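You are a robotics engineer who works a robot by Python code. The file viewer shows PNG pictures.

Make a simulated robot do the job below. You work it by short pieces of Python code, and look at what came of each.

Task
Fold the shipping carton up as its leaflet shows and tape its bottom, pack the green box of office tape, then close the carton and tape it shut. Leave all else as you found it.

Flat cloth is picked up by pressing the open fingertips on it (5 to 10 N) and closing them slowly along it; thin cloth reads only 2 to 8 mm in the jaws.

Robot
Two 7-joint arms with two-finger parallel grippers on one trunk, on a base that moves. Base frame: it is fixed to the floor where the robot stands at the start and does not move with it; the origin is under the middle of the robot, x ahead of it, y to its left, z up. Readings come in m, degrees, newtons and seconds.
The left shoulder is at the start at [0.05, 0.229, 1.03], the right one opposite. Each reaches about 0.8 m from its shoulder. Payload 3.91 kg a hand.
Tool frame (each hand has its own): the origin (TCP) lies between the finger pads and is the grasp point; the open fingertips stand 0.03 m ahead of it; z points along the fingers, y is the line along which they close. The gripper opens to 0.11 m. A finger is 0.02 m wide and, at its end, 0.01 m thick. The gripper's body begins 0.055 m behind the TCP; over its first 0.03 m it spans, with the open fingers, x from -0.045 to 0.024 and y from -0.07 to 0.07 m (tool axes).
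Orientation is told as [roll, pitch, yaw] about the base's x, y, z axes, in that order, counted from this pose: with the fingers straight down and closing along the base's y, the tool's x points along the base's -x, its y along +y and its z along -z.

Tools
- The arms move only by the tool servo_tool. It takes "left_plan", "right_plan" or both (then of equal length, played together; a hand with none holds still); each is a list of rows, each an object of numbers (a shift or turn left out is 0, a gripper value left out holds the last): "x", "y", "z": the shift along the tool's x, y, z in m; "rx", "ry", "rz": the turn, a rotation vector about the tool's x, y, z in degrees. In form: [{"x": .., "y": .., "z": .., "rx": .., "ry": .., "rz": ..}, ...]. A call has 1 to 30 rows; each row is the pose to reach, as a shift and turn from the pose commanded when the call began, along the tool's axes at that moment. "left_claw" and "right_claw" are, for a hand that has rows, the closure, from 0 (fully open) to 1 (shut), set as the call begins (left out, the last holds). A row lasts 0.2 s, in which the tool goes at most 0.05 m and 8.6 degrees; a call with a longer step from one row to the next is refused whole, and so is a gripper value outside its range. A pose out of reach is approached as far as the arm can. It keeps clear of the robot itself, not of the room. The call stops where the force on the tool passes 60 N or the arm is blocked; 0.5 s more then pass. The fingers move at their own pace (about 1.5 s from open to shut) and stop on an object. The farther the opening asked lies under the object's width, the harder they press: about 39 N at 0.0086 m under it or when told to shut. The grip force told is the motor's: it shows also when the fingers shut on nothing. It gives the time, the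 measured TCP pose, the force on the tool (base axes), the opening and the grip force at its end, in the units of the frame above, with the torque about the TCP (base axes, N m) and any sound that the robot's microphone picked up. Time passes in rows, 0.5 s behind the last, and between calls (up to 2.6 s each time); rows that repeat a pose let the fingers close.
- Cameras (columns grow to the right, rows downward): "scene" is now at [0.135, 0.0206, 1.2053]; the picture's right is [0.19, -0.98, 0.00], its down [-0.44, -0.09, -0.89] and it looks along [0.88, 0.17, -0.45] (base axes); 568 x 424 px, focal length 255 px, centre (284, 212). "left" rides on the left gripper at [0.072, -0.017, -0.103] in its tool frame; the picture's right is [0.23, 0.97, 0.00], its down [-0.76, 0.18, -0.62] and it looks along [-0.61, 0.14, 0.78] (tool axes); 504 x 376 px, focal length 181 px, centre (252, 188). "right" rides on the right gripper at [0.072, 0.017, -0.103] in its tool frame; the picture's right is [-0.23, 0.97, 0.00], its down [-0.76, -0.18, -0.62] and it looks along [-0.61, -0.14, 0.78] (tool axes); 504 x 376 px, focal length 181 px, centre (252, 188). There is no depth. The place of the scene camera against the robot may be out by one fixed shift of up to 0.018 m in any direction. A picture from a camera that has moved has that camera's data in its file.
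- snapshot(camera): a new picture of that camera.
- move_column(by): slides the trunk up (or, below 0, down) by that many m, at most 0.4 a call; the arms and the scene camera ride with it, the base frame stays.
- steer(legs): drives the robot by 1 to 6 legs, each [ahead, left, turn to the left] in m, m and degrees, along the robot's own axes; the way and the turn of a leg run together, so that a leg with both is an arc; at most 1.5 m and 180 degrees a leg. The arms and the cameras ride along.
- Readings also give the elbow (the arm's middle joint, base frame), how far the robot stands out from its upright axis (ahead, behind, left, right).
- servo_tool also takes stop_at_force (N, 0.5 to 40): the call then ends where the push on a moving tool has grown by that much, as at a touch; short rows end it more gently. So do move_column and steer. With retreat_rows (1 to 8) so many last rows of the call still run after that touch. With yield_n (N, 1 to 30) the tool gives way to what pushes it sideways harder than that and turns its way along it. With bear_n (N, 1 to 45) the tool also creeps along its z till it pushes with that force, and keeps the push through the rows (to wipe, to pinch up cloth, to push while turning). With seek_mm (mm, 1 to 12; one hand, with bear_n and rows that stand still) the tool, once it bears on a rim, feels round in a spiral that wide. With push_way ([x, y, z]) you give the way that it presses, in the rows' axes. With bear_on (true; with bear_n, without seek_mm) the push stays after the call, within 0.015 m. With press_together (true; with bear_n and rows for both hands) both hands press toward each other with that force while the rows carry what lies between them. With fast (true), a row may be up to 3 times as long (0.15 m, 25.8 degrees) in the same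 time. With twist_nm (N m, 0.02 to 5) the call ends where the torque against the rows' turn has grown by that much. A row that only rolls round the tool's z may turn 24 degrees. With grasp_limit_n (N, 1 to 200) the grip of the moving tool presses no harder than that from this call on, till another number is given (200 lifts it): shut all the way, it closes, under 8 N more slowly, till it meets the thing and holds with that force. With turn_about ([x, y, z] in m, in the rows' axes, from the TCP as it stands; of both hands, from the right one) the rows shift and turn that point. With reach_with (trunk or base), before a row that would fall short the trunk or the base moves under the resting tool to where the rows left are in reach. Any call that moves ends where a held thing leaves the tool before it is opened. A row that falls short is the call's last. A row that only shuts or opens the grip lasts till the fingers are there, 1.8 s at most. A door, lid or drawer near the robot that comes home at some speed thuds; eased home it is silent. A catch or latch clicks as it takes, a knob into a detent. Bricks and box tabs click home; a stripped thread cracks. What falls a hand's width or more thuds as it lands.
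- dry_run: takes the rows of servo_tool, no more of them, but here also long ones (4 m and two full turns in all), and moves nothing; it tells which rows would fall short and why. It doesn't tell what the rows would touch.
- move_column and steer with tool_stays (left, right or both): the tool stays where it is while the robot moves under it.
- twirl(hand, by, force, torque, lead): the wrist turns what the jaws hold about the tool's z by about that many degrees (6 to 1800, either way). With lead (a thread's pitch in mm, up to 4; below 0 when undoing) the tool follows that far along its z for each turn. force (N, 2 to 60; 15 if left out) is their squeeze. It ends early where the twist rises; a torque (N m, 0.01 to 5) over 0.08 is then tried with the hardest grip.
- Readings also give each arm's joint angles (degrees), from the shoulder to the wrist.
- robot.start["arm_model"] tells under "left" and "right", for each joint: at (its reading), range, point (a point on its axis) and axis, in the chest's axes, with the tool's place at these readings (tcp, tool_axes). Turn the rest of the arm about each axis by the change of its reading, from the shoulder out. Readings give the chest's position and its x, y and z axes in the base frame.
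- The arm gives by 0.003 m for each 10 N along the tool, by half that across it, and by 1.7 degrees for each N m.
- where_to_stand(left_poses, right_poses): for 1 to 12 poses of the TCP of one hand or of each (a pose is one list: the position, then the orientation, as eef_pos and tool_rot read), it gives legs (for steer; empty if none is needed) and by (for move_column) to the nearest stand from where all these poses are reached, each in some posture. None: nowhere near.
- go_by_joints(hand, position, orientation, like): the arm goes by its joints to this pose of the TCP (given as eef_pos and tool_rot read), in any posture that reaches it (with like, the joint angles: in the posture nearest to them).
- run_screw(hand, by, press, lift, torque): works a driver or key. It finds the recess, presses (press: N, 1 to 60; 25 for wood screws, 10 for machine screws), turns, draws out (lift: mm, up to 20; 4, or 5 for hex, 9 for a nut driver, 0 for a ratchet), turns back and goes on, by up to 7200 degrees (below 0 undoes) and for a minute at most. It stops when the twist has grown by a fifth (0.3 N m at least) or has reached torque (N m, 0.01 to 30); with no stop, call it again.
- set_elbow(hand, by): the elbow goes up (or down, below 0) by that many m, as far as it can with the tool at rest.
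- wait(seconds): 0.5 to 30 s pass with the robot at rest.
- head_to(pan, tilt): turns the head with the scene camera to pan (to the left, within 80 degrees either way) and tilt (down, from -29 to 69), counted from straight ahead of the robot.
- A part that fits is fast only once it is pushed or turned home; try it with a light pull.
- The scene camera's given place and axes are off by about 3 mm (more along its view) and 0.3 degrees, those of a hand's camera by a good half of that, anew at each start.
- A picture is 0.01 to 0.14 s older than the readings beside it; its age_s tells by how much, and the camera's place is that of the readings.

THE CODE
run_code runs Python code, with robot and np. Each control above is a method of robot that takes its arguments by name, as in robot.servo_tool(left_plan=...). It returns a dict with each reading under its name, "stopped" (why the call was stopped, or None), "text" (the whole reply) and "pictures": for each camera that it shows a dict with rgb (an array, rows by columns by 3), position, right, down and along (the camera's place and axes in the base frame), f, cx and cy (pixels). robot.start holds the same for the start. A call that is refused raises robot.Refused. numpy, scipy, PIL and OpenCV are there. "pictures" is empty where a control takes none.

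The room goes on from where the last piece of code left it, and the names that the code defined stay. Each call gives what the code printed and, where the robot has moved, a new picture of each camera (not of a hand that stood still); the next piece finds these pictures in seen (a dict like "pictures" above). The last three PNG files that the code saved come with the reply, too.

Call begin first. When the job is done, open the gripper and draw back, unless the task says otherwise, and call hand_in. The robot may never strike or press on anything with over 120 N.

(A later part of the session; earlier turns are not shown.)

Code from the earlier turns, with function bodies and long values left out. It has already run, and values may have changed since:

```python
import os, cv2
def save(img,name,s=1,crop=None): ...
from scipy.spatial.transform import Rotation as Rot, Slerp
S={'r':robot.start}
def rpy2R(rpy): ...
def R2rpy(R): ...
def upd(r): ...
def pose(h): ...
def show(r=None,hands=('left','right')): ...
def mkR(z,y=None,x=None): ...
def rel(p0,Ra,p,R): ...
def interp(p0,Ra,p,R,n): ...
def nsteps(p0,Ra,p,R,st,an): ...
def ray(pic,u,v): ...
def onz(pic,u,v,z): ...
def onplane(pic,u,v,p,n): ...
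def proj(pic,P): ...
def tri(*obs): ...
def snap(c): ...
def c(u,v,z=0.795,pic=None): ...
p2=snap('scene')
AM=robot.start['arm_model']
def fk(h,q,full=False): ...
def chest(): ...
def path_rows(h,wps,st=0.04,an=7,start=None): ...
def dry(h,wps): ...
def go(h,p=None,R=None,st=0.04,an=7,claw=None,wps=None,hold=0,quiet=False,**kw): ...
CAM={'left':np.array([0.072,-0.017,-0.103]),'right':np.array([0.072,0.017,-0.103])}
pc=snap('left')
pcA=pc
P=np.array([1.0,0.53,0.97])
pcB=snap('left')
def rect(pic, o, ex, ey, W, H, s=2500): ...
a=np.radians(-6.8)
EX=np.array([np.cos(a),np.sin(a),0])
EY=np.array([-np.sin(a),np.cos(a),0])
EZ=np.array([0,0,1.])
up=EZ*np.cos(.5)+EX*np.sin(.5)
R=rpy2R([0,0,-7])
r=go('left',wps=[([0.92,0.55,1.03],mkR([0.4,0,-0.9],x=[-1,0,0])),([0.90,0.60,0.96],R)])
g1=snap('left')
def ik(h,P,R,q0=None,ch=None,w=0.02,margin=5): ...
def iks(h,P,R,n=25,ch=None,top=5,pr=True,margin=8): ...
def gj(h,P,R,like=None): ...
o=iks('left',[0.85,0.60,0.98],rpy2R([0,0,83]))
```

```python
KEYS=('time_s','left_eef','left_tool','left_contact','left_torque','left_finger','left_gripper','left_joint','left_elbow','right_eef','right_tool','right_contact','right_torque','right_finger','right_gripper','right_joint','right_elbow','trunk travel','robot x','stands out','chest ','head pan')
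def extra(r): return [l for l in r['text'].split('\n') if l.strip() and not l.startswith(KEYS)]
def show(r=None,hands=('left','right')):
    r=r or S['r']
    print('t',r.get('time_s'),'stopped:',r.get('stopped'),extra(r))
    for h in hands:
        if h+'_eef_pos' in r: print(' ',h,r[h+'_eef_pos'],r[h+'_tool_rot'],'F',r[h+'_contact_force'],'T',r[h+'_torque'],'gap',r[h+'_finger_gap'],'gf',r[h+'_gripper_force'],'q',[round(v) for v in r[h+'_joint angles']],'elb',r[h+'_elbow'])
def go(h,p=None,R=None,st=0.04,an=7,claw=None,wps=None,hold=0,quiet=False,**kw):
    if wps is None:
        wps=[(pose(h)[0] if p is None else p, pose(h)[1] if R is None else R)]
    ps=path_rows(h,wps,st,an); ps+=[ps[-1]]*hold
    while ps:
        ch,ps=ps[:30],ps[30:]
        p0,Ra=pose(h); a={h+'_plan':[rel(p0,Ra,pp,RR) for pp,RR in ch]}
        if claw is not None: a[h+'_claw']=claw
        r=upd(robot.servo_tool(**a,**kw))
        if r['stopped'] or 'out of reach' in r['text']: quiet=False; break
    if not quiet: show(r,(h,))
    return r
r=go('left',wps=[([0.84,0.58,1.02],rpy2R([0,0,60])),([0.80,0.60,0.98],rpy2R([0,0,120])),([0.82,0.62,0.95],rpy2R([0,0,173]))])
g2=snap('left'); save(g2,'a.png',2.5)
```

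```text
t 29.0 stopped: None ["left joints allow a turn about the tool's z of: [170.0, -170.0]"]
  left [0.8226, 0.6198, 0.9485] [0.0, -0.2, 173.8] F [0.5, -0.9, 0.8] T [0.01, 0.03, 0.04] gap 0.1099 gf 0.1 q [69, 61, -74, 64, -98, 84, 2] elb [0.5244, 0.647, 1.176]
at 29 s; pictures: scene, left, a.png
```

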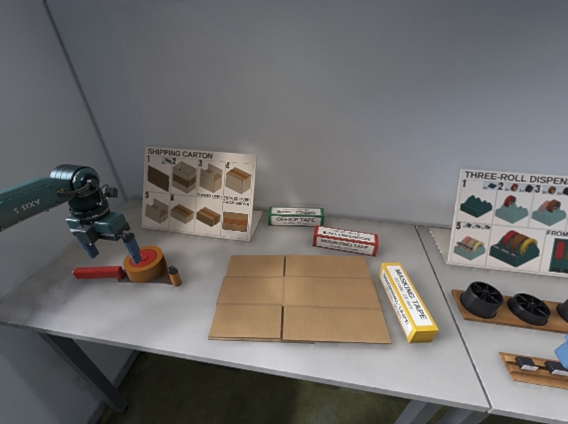

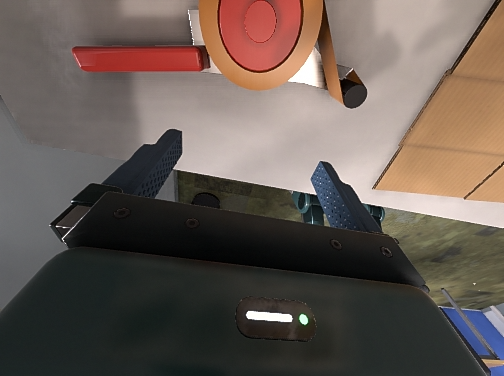

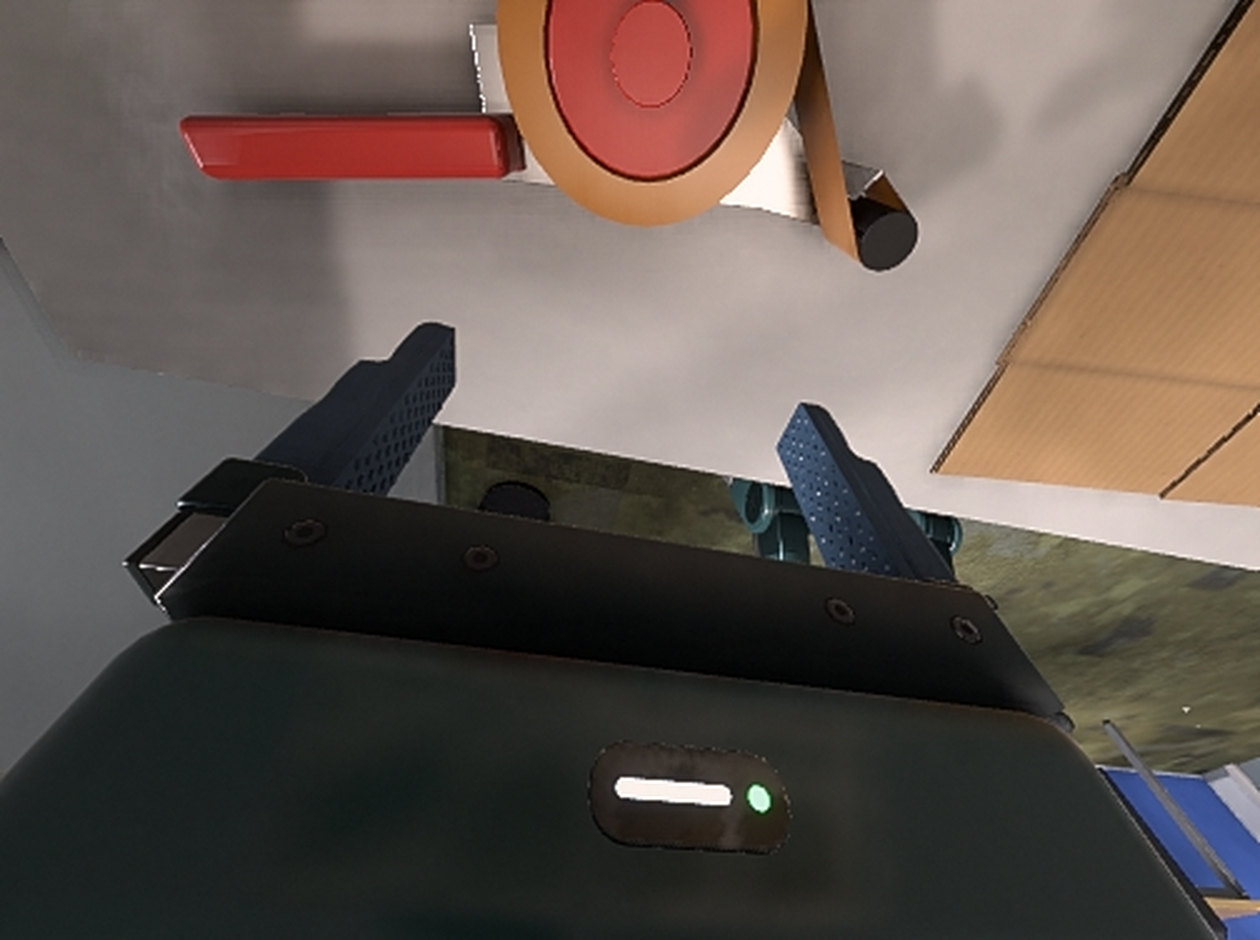

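```python
def lookpose(h,target,d,dist,xdir,v=95):
    # tool pose so that the camera sees target at pixel (252,v), looking along d from dist; tool x toward xdir
    al=np.array([-0.61,0.14 if h=='left' else -0.14,0.78]); dn=np.array([-0.76,0.18 if h=='left' else -0.18,-0.62])
    dt=al+dn*(v-188)/181; dt/=np.linalg.norm(dt)
    A=mkR(dt,x=[1,0,0]); B=mkR(d,x=xdir); R=B@A.T
    d=np.array(d,float)/np.linalg.norm(d)
    return np.array(target)-d*dist-R@CAM[h],R
P,R=lookpose('left',[0.89,0.60,0.82],[0,0,-1],0.26,EX); print(P,R2rpy(R))
r=go('left',P,R); g3=snap('left')
P,R=lookpose('left',[0.865,0.53,0.82],[-0.1,0.45,-1],0.19,EX); print(P,R2rpy(R))
r=go('left',P,R); g4=snap('left')
save(g3,'a.png',2.5); save(g4,'b.png',2.5)
```

```text
[0.8386 0.5935 0.9643] [ -2.4765  11.2891 173.2   ]
t 29.9 stopped: None ["left joints allow a turn about the tool's z of: [180.0, -160.0]"]
  left [0.8367, 0.5931, 0.9642] [-2.6, 11.2, 172.9] F [0.6, 0.1, -0.6] T [0.0, 0.02, 0.0] gap 0.1099 gf 0.0 q [68, 65, -72, 76, -103, 75, 11] elb [0.5079, 0.6601, 1.1766]
[0.8206 0.4914 0.8888] [-26.0206   3.0481 171.8727]
t 31.1 stopped: None ["left joints allow a turn about the tool's z of: [220.0, -150.0]"]
  left [0.8208, 0.4913, 0.8886] [-26.2, 3.5, 171.8] F [-0.1, 0.8, -0.1] T [0.03, 0.03, -0.02] gap 0.1099 gf 0.0 q [66, 46, -84, 80, -128, 88, 38] elb [0.5693, 0.5888, 1.1364]
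at 31 s; pictures: scene, left, a.png, b.png
```

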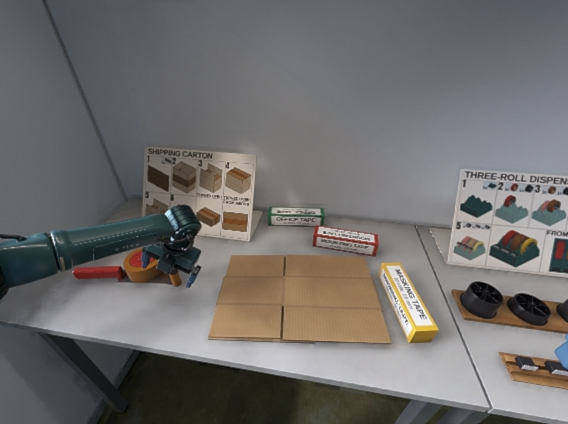

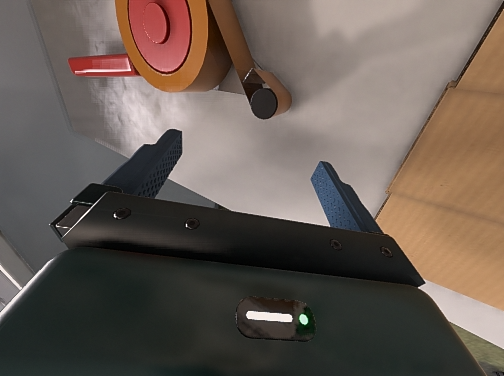

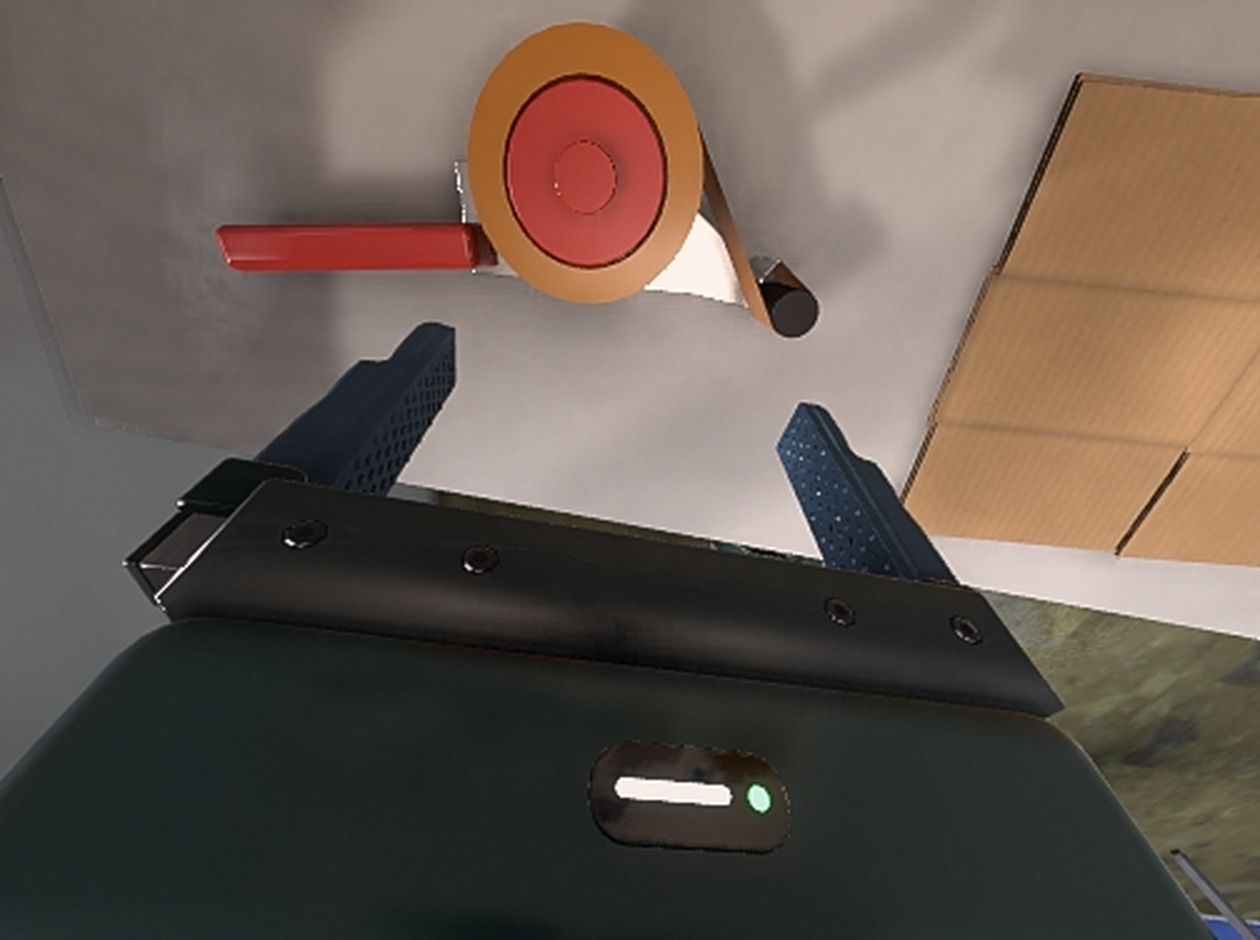

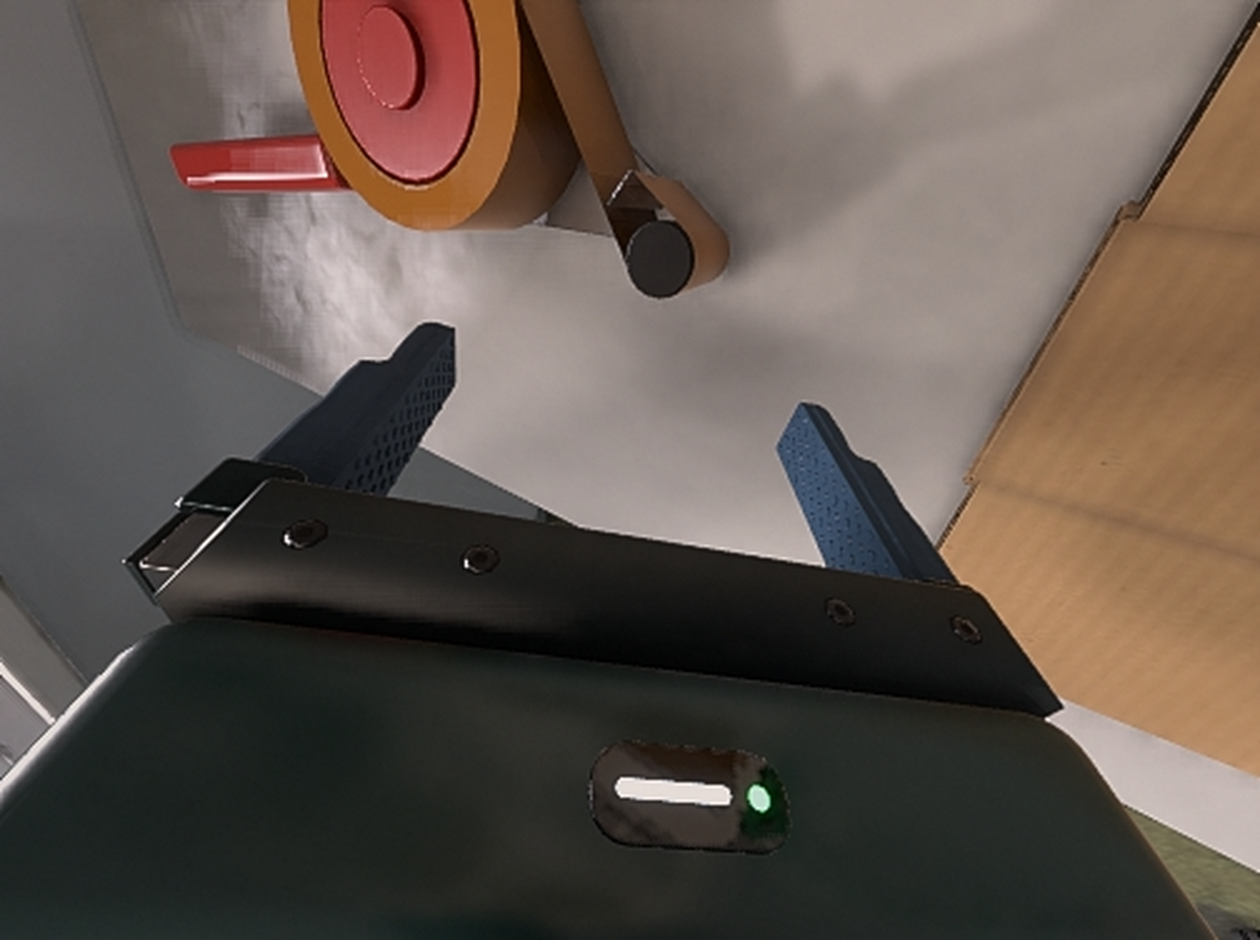

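```python
P,R=lookpose('left',[0.865,0.53,0.85],[0,0,-1],0.165,EX,v=80); print(P,R2rpy(R))
r=go('left',P,R); g5=snap('left')
P,R=lookpose('left',[0.865,0.53,0.83],[-0.6,0.35,-1],0.2,EX,v=70); print(P,R2rpy(R))
r=go('left',P,R); g6=snap('left')
save(g5,'a.png',6,(160,0,340,135)); save(g6,'b.png',6,(160,0,340,135)); save(g4,'c.png',6,(160,0,340,135))
```

```text
[0.8063 0.5228 0.9028] [ -1.6237   7.7478 173.2   ]
t 32.3 stopped: None ["left joints allow a turn about the tool's z of: [190.0, -150.0]"]
  left [0.8058, 0.5234, 0.9047] [-1.1, 7.5, 173.2] F [-0.1, -0.4, 0.2] T [0.0, -0.03, 0.02] gap 0.1099 gf 0.0 q [61, 62, -74, 84, -107, 73, 23] elb [0.5144, 0.6478, 1.1541]
[0.8545 0.4874 0.9312] [ -18.2     -25.0262 -179.3832]
t 34.2 stopped: None ["left joints allow a turn about the tool's z of: [170.0, -170.0]"]
  left [0.8551, 0.4862, 0.9308] [-18.4, -24.8, -179.4] F [0.9, -0.5, -0.5] T [-0.01, -0.01, -0.01] gap 0.1099 gf 0.0 q [76, 17, -85, 17, -111, 104, 3] elb [0.6375, 0.4416, 1.1598]
at 34 s; pictures: scene, left, a.png, b.png, c.png
```

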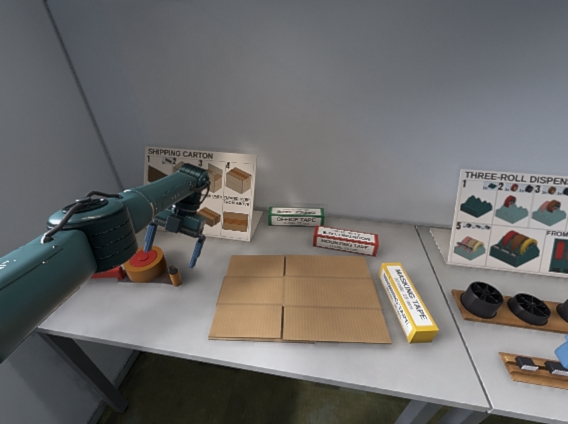

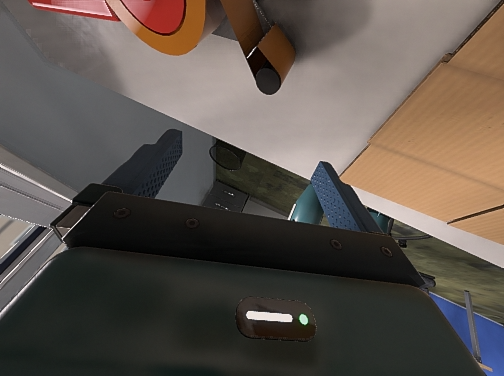

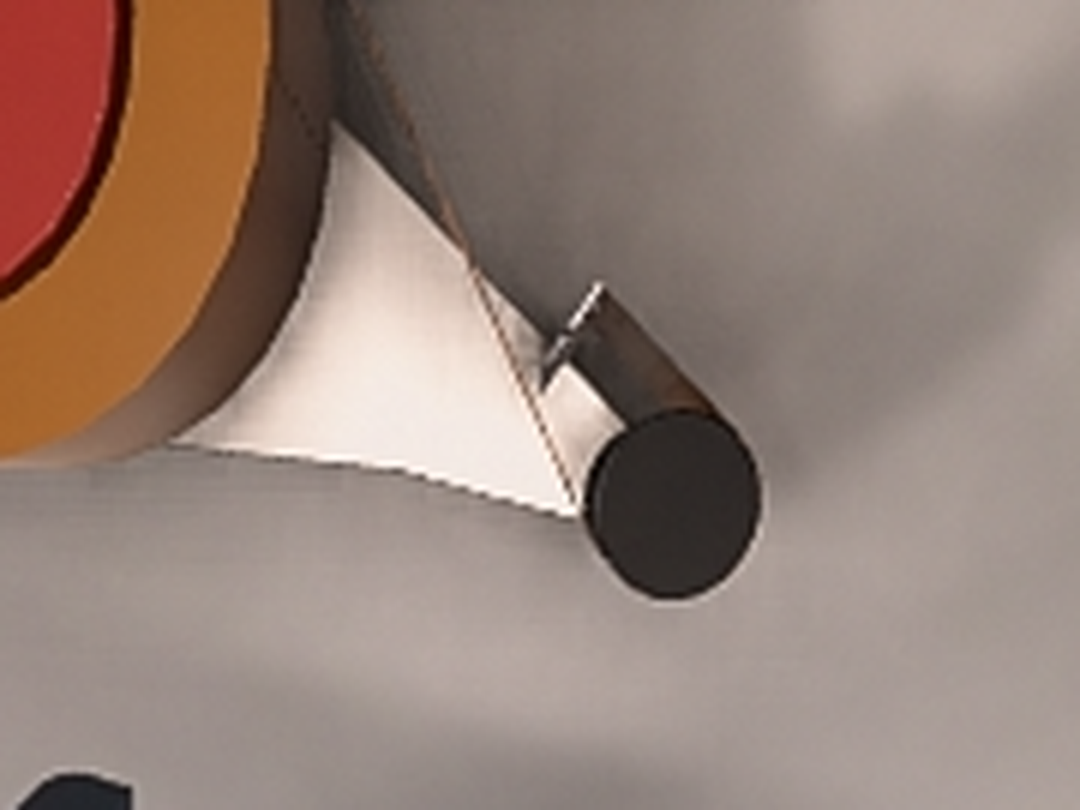

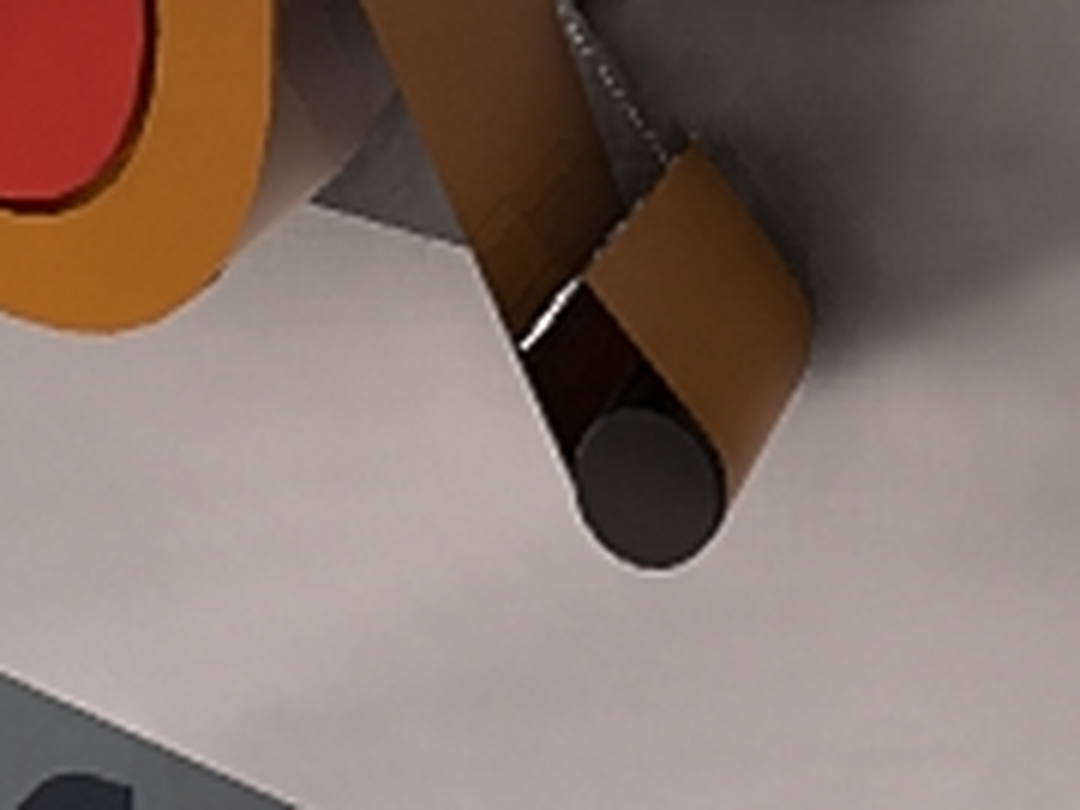

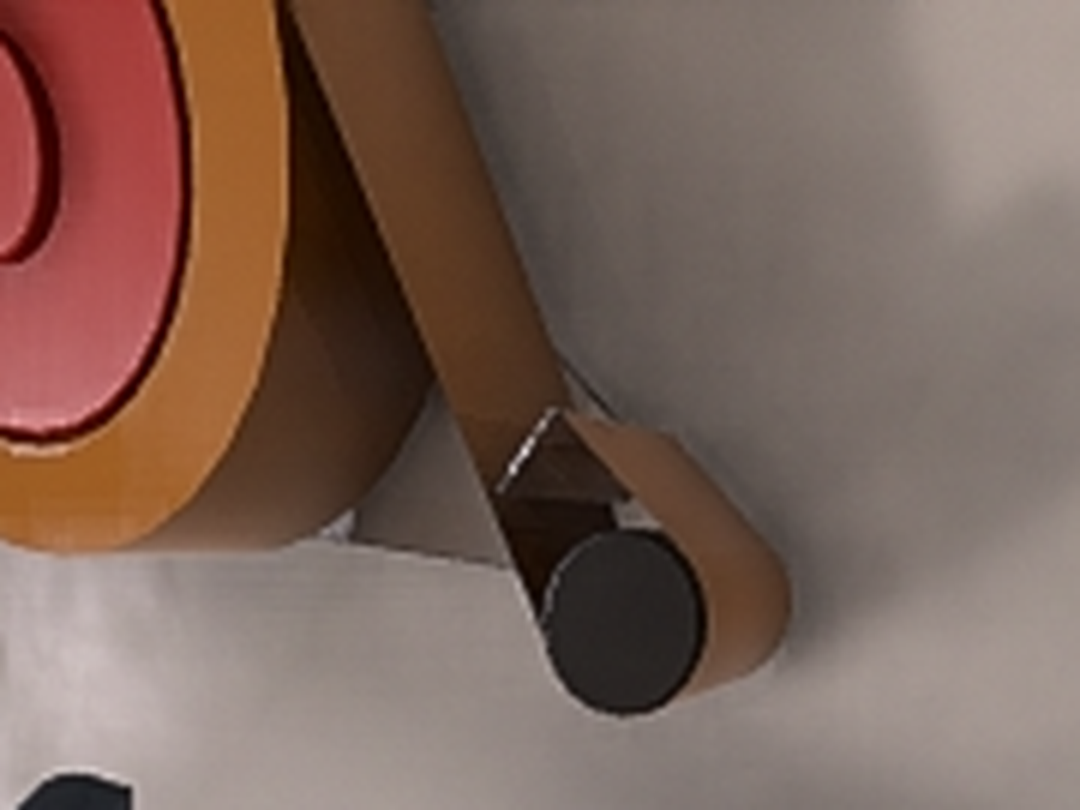

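```python
def z6(u,v): return (160+u/6,v/6)
def z25(u,v): return (u/2.5,v/2.5)
rc,e=tri((g5,*z6(673,503)),(g6,*z6(651,488)),(g4,*z6(626,622)),(g3,*z25(795,312)),(g2,*z25(889,241)));print('roller top',rc,e)
bt,e=tri((g5,*z6(600,285)),(g6,*z6(580,280)),(g4,*z6(555,408)));print('blade tip top',bt,e)
bb,e=tri((g5,*z6(540,385)),(g6,*z6(523,348)),(g4,*z6(500,492)));print('blade base top',bb,e)
hub,e=tri((g3,*z25(585,177)),(g2,*z25(651,53)),(g4,*z25(386,56)),(g1,*(np.array([504,376])-z25(515,724))));print('hub',hub,e)
he,e=tri((g3,*z25(216,232)),(g2,*z25(180,123)),(g4,*z25(170,148)));print('handle end',he,e)
he2,e=tri((g3,*z25(238,268)),(g2,*z25(212,177)),(g4,*z25(187,188)));print('handle end2',he2,e)
pl_,e=tri((g3,*z25(455,162)),(g2,*z25(470,25)));print('plate corner',pl_,e)
cc,e=tri((g3,*z25(1081,74)),(g1,*(np.array([504,376])-z25(919,708))),(p2,231.3,255.5));print('carton corner',cc,e)
def top(pic,x0,x1,y0,y1,z,s=2500,grid=0.02):
    im=rect(pic,[x1,y1,z],[0,-1,0],[-1,0,0],y1-y0,x1-x0,s).copy()
    if grid:
        for x in np.arange(np.ceil(x0/grid)*grid,x1,grid):
            v=int((x1-x)*s); cv2.line(im,(0,v),(12,v),(0,255,255),1); cv2.putText(im,'%.2f'%x,(14,v+4),0,0.4,(0,255,255),1)
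            for y in np.arange(np.ceil(y0/grid)*grid,y1,grid): cv2.circle(im,(int((y1-y)*s),v),1,(0,255,255),-1)
        for y in np.arange(np.ceil(y0/grid)*grid,y1,grid):
            u=int((y1-y)*s); cv2.line(im,(u,0),(u,12),(0,255,255),1); cv2.putText(im,'%.2f'%y,(u-14,24),0,0.4,(0,255,255),1)
    return im
save(top(g3,0.8,1.0,0.48,0.86,rc[2],3000),'a.png'); save(top(g3,0.8,1.0,0.48,0.86,he[2],3000),'b.png')
```

```text
roller top [0.8639 0.5117 0.8358] [array([ 1.3, -0.7]), array([-0.3,  0.1]), array([-0.2,  0.2]), array([-0.1,  0.2]), array([-0.7,  0. ])]
blade tip top [0.8875 0.5264 0.8351] [array([ 0.2, -0.9]), array([-0.3, -0.3]), array([0.1, 1. ])]
blade base top [0.8764 0.5338 0.8344] [array([-0.5, -1.8]), array([0.2, 0.4]), array([0.2, 1.3])]
hub [0.9099 0.6233 0.839 ] [array([-0.4,  0.4]), array([-0.7,  1.6]), array([1.8, 2.9]), array([-0.9,  3. ])]
handle end [0.8693 0.803  0.8287] [array([-0.2, -1.1]), array([0.1, 0.4]), array([0.2, 0.8])]
handle end2 [0.8525 0.7969 0.8297] [array([-0.7,  0.1]), array([ 0.8, -0. ]), array([-0. , -0.1])]
plate corner [0.9144 0.699  0.7841] [array([ 0., -0.]), array([-0. ,  0.1])]
carton corner [0.9809 0.3883 0.7956] [array([-0.8,  3.1]), array([1.6, 2.1]), array([0.3, 0. ])]
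at 34 s; pictures: a.png, b.png
```

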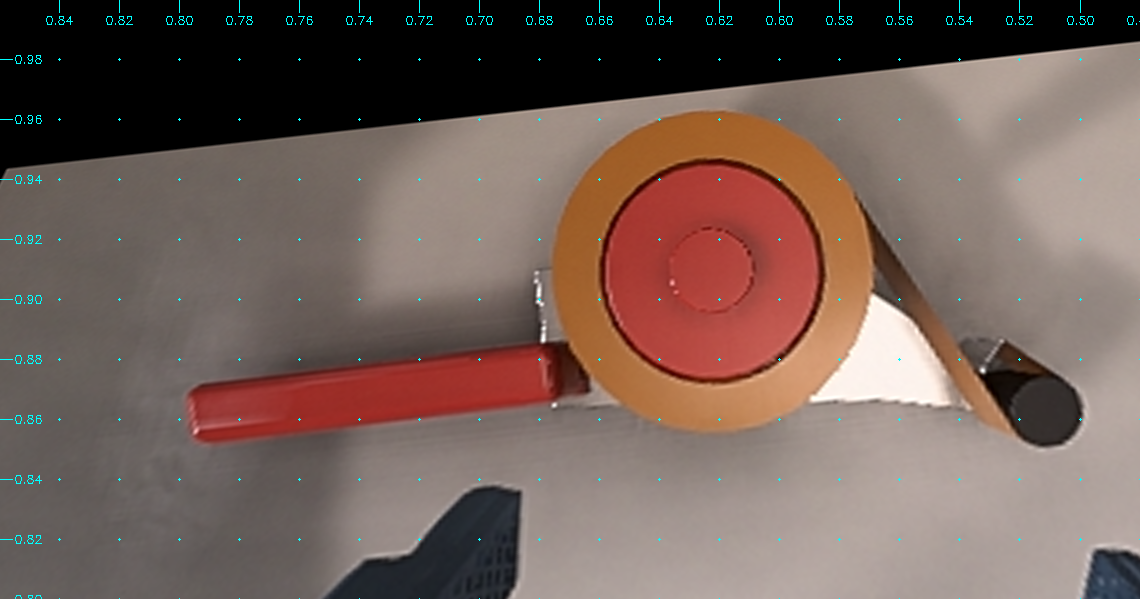

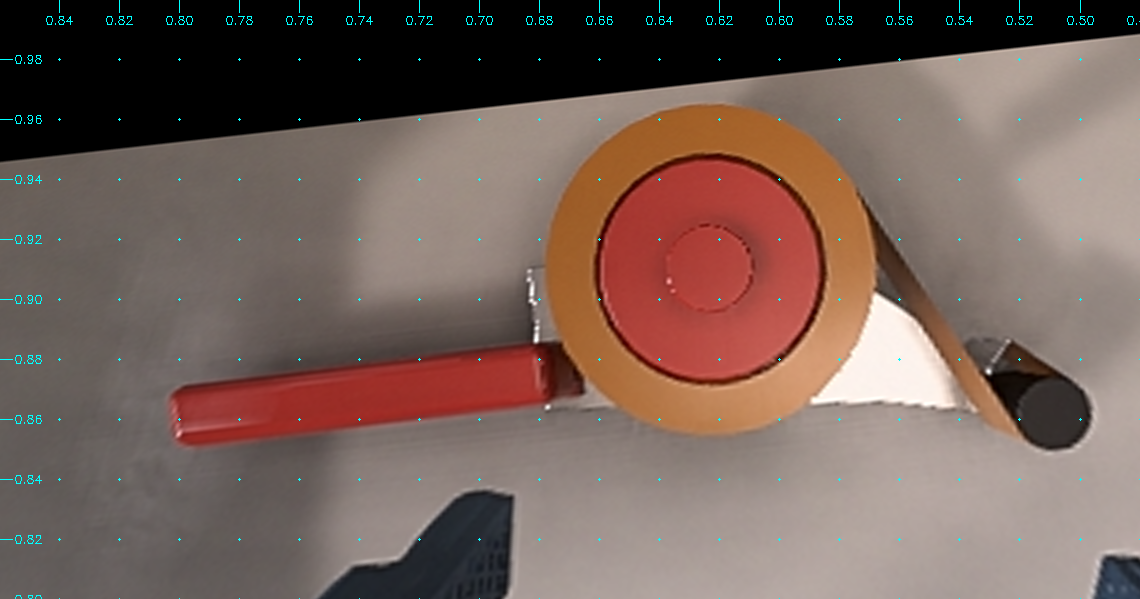

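```python
r=go('left',wps=[([0.80,0.45,1.05],rpy2R([0,0,173])),([0.76,0.17,1.05],rpy2R([0,10,173]))])
c1=snap('left')
save(top(c1,0.64,1.06,-0.2,0.46,0.790,1800),'a.png')
save(top(p2,0.56,1.3,-0.3,0.5,0.790,1500,0.05),'b.png')
```

```text
t 37.4 stopped: None ["left joints allow a turn about the tool's z of: [240.0, -110.0]"]
  left [0.7604, 0.1704, 1.0471] [-0.2, 9.6, 173.2] F [0.2, 1.3, 0.3] T [-0.01, 0.0, -0.03] gap 0.1099 gf 0.1 q [79, 20, -75, 91, -110, 98, 68] elb [0.6416, 0.4523, 1.1815]
at 37 s; pictures: scene, left, a.png, b.png
```

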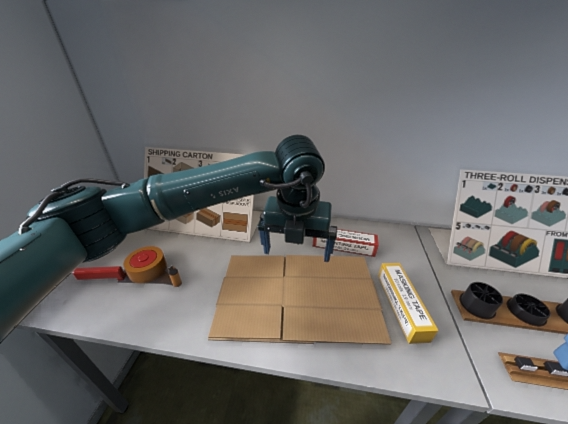

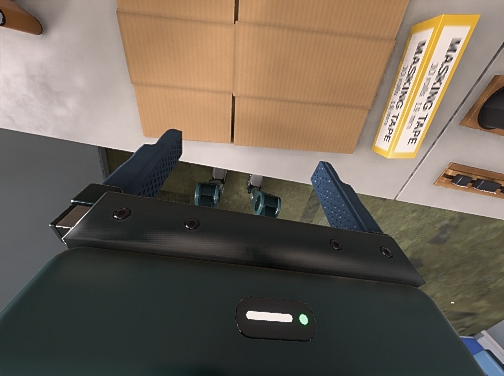

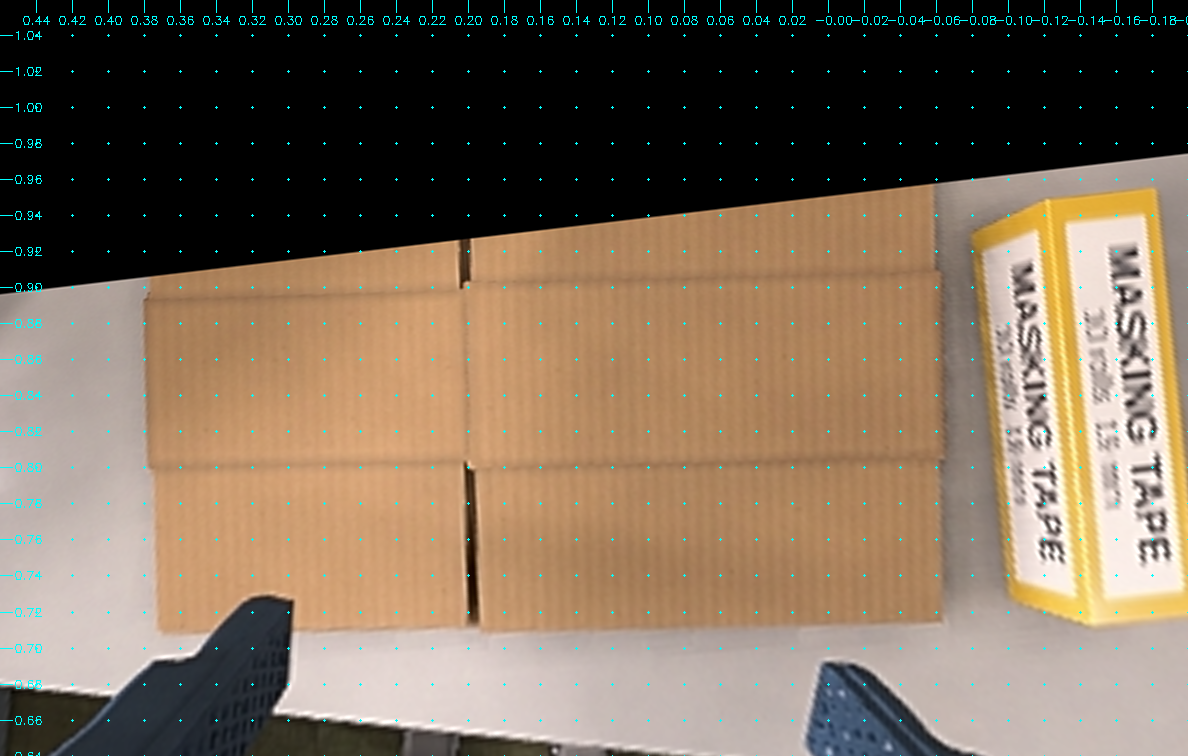

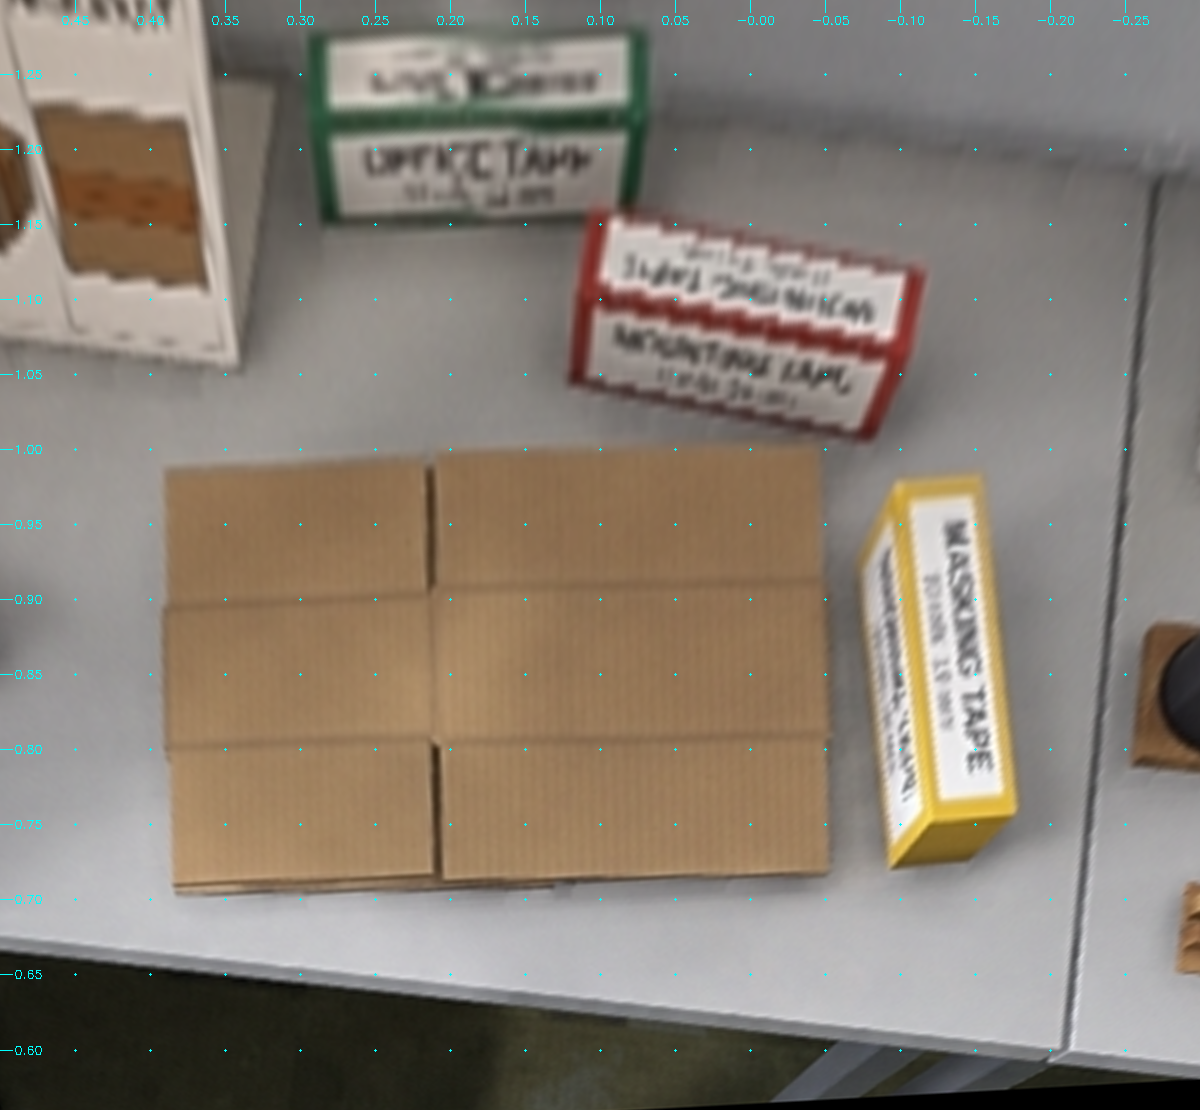

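```python
r=go('left',wps=[([0.70,0.50,1.08],rpy2R([0,0,173]))])
r=upd(robot.move_column(by=-0.08)); show()
P,R=lookpose('right',[0.71,0.15,0.79],[1,0.25,-0.22],0.24,[0,0,1],v=60); print(P,R2rpy(R))
o=iks('right',P,R)
```

```text
t 39.7 stopped: None ["left joints allow a turn about the tool's z of: [200.0, -130.0]"]
  left [0.7006, 0.5011, 1.0822] [0.2, 0.4, 172.7] F [0.8, -0.1, -0.2] T [0.02, 0.0, 0.0] gap 0.1099 gf 0.1 q [73, 75, -62, 111, -90, 101, 35] elb [0.4661, 0.6845, 1.2107]
t 41.2 stopped: None []
  left [0.6994, 0.5009, 1.0013] [0.0, 0.4, 172.9] F [0.0, 0.8, 0.8] T [-0.01, 0.0, 0.02] gap 0.1099 gf 0.1 q [74, 75, -64, 111, -90, 101, 35] elb [0.4674, 0.687, 1.1339]
  right [0.5457, -0.2051, 1.0214] [0.0, 0.0, -7.0] F [0.3, -0.2, 0.4] T [-0.03, 0.02, 0.0] gap 0.1099 gf 0.1 q [-12, 106, 16, 126, -75, 83, -140] elb [0.282, -0.3506, 1.2386]
[0.5669 0.1306 0.7534] [   0.5975   81.359  -165.9638]
40 [  5.  29. -81. 104. -79. -58. -79.] [ 0.293 -0.185  0.873]
36 [ -25.   13.  -42.  104. -107.  -24.  -77.] [ 0.159 -0.091  0.87 ]
35 [ -26.   12.  -41.  104. -108.  -24.  -76.] [ 0.156 -0.088  0.871]
29 [  36.   24. -118.  104.  -60.  -85.  -68.] [ 0.429 -0.18   0.912]
27 [  38.   23. -120.  104.  -58.  -86.  -67.] [ 0.437 -0.177  0.916]
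at 41 s; pictures: scene, right, left
```

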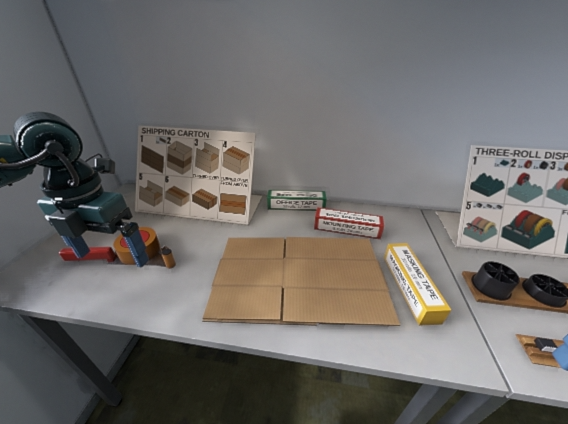

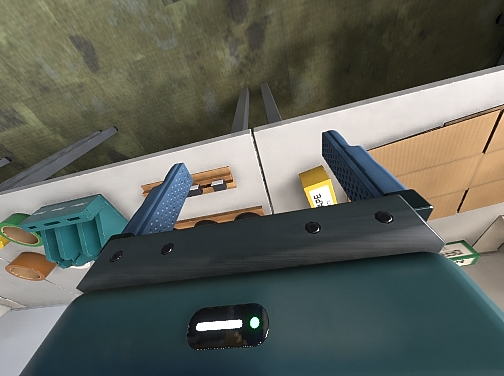

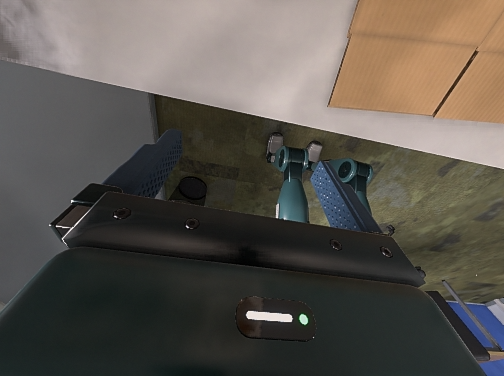

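```python
Rv=R.copy()
P1=np.array([0.58,-0.05,0.95])
o=iks('right',P1,Rv)
q,e,a_=ik('right',P1,Rv,[5,29,-81,104,-79,-58,-79]); print(q,e,a_)
r=gj('right',P1,Rv,q)
```

```text
no ik
[ -3.0328  72.8727 -51.5894 139.     -67.103  -44.4067 -69.4136] 0.022546058280256395 5.372518119256481
Traceback (most recent call last):
  File "code17", line 6, in <module>
    r=gj('right',P1,Rv,q)
  File "code10", line 41, in gj
    r=upd(robot.go_by_joints(**a)); show(r,(h,)); return r
          ~~~~~~~~~~~~~~~~~~^^^^^
Refused: it found no way there; nothing moved
at 41 s; pictures: scene
```

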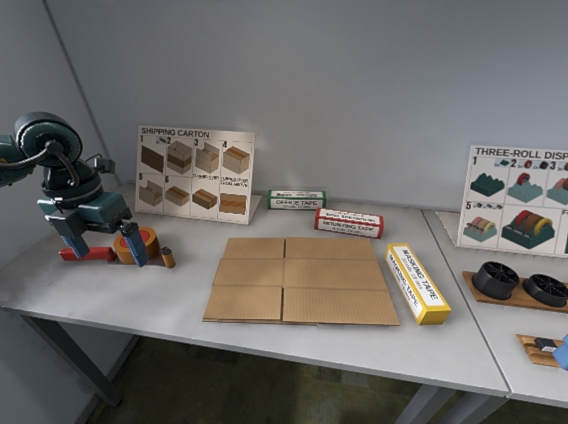

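```python
wps=[([0.62,-0.15,1.0],rpy2R([0,0,80])),([0.66,-0.05,0.98],rpy2R([0,0,170])),([0.70,0.1,0.90],rpy2R([0,60,194])),([0.60,0.13,0.83],Rv),([0.567,0.13,0.76],Rv)]
dry('right',wps)
```

```text
right hand would fall short: row 1, 2, 3, 4, 5 (row 1: joint 7 at its end (1 is at the shoulder); short by 0.054 m and 50.0 degrees; no clear posture reaches the last pose from here; it does with the base -0.071 m ahead and 0.071 to the left; it does with the tool turned by [4.0, 1.0, 30.0] degrees about the base axes; with reach_with the robot looks for a place from which the rows are in reach)
at 41 s; pictures: scene
```

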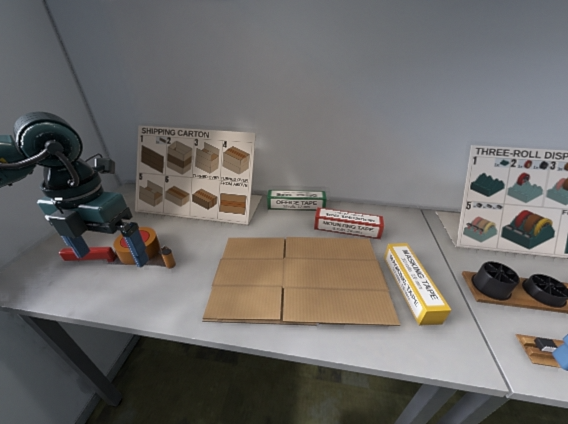

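```python
P,R=lookpose('right',[0.71,0.15,0.787],[0.6,0.75,-0.25],0.27,[0,0,1],v=60); print(P,R2rpy(R)); Rv=R; Pv=P
wps=[([0.62,-0.15,1.0],rpy2R([0,0,-90])),([0.62,-0.1,0.98],rpy2R([0,0,-130])),([0.60,0.0,0.90],rpy2R([0,60,-130])),(Pv+[0,0,0.06],Rv),(Pv,Rv)]
dry('right',wps)
```

```text
[0.5888 0.024  0.7644] [   0.5975   78.8172 -128.6598]
right hand would fall short: row 4, 5 (row 4: joint 1, 2 at its end (1 is at the shoulder); short by 0.06 m and 18.0 degrees; another posture of the arm reaches the last pose; with reach_with the robot looks for a place from which the rows are in reach)
at 41 s; pictures: scene
```

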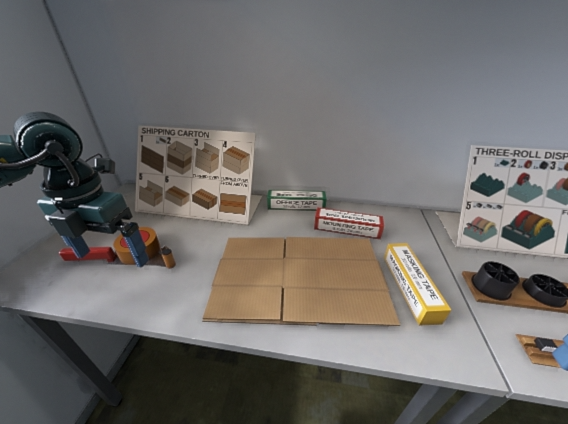

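```python
P1=np.array([0.66,-0.12,1.02]); R1=rpy2R([0,20,-140])
o=iks('right',P1,R1)
q,e,a_=ik('right',P1,R1,[50,60,-60,110,-95,80,0]); print(q,e,a_)
r=gj('right',P1,R1,q)
wps=[([0.62,0.0,0.92],rpy2R([0,60,-130])),(Pv+[0,0,0.06],Rv),(Pv,Rv)]
dry('right',wps)
```

```text
26 [ 95.  69. -87. 118. -85.  76.   2.] [ 0.375 -0.347  1.166]
26 [100.  69. -93. 118. -84.  74.   2.] [ 0.374 -0.347  1.175]
26 [101.  69. -94. 118. -84.  74.   2.] [ 0.374 -0.347  1.176]
25 [ 63.  64. -48. 118. -94.  90.   2.] [ 0.389 -0.337  1.095]
21 [-33. 126.  29. 118. -65.  49.  -6.] [ 0.369 -0.309  1.302]
[ 64.8492  64.2662 -50.9981 117.6703 -93.0668  89.0997   2.2881] 1.4898557503602055e-08 4.6440927424654584e-06
t 44.6 stopped: None []
  right [0.6606, -0.1193, 1.0205] [0.0, 20.0, -140.0] F [0.2, 0.5, -0.7] T [0.02, 0.01, -0.01] gap 0.1099 gf 0.0 q [66, 64, -51, 118, -93, 90, 2] elb [0.3908, -0.339, 1.1002]
every row is in reach
at 45 s; pictures: scene, right
```

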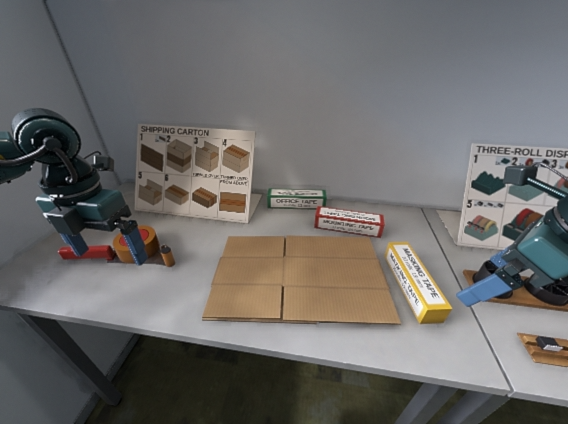

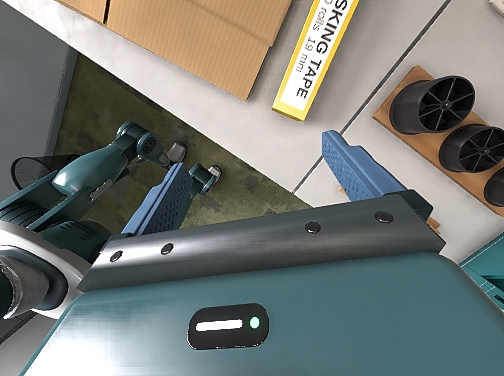

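```python
Pv2=Pv+[-0.035,0.01,0.0]
r=go('right',wps=[([0.60,0.0,0.92],rpy2R([0,60,-130])),(Pv2+[0,0,0.08],Rv)],claw=1)
r=go('right',Pv2,Rv,stop_at_force=5)
c2=snap('right'); save(c2,'a.png',3,(80,0,480,160))
```

```text
t 46.9 stopped: None ["right joints allow a turn about the tool's z of: [210.0, -180.0]"]
  right [0.5542, 0.0343, 0.8424] [1.0, 78.5, -128.4] F [-0.7, -0.3, 0.7] T [0.0, 0.02, 0.0] gap 0.0001 gf 26.7 q [-2, 63, -52, 125, -141, -8, -6] elb [0.2546, -0.3207, 0.9959]
t 50.3 stopped: None ["right joints allow a turn about the tool's z of: [200.0, -180.0]"]
  right [0.554, 0.0325, 0.7635] [-1.2, 79.1, -130.5] F [0.1, 0.4, 0.3] T [0.01, 0.01, 0.01] gap 0.0001 gf 26.7 q [7, 57, -68, 108, -143, -21, -6] elb [0.2819, -0.3016, 0.9716]
at 50 s; pictures: scene, right, a.png
```

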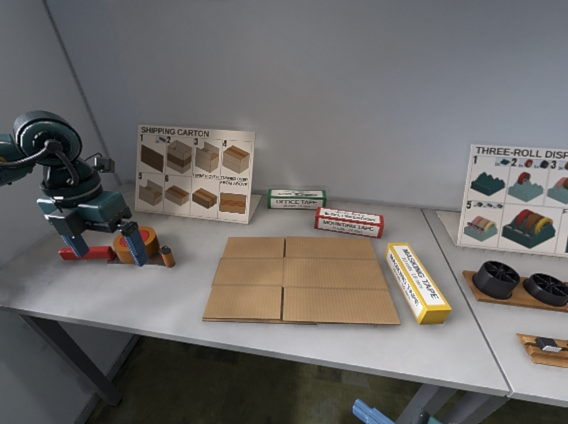

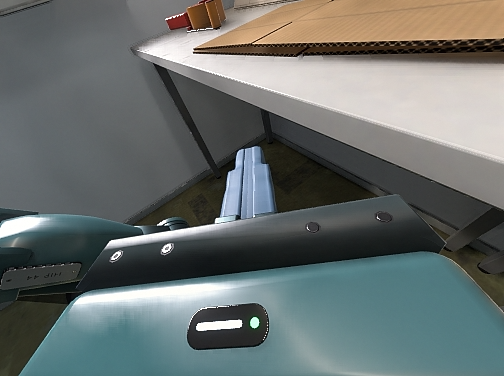

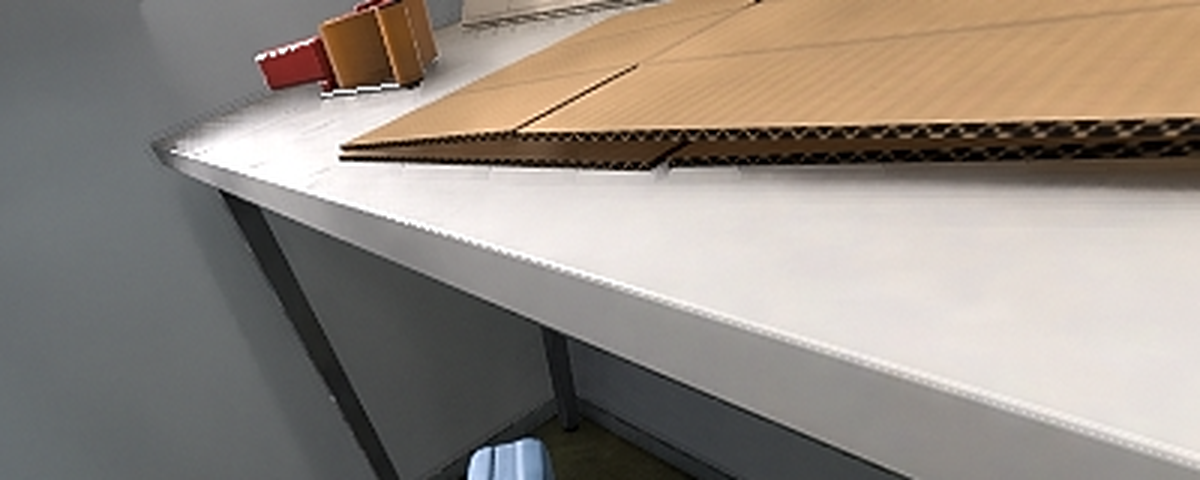

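```python
def front(pic,x,y0,y1,z0,z1,s=2500,grid=0.01,gy=0.05,dx=0):
    im=rect(pic,[x,y1,z1],[dx,-1,0],[0,0,-1],y1-y0,z1-z0,s).copy()
    for z in np.arange(np.ceil(z0/grid)*grid,z1,grid):
        v=int((z1-z)*s); cv2.putText(im,'%.2f'%z,(2,v+4),0,0.4,(0,255,255),1)
        for y in np.arange(np.ceil(y0/gy)*gy,y1,gy): cv2.circle(im,(int((y1-y)*s),v),1,(0,255,255),-1)
    for y in np.arange(np.ceil(y0/gy)*gy,y1,gy):
        cv2.putText(im,'%.2f'%y,(int((y1-y)*s)-14,12),0,0.4,(0,255,255),1)
    return im
save(front(c2,0.708,-0.08,0.40,0.76,0.83,2800,dx=0.014),'a.png')
print(tri((c2,80+518/3,131/3),(c1,233,143)))
print(tri((c2,80+341/3,147/3),(c1,145,137)))
print(tri((c2,80+638/3,65/3),(c1,233,94)))
```

```text
(array([0.7133, 0.1961, 0.793 ]), [array([0.7, 0. ]), array([-0.3,  0.3])])
(array([0.7072, 0.3718, 0.7873]), [array([0., 0.]), array([-0., -0.])])
(array([0.8025, 0.2009, 0.7933]), [array([ 0.3, -0. ]), array([-0.2,  0.2])])
at 50 s; pictures: a.png
```

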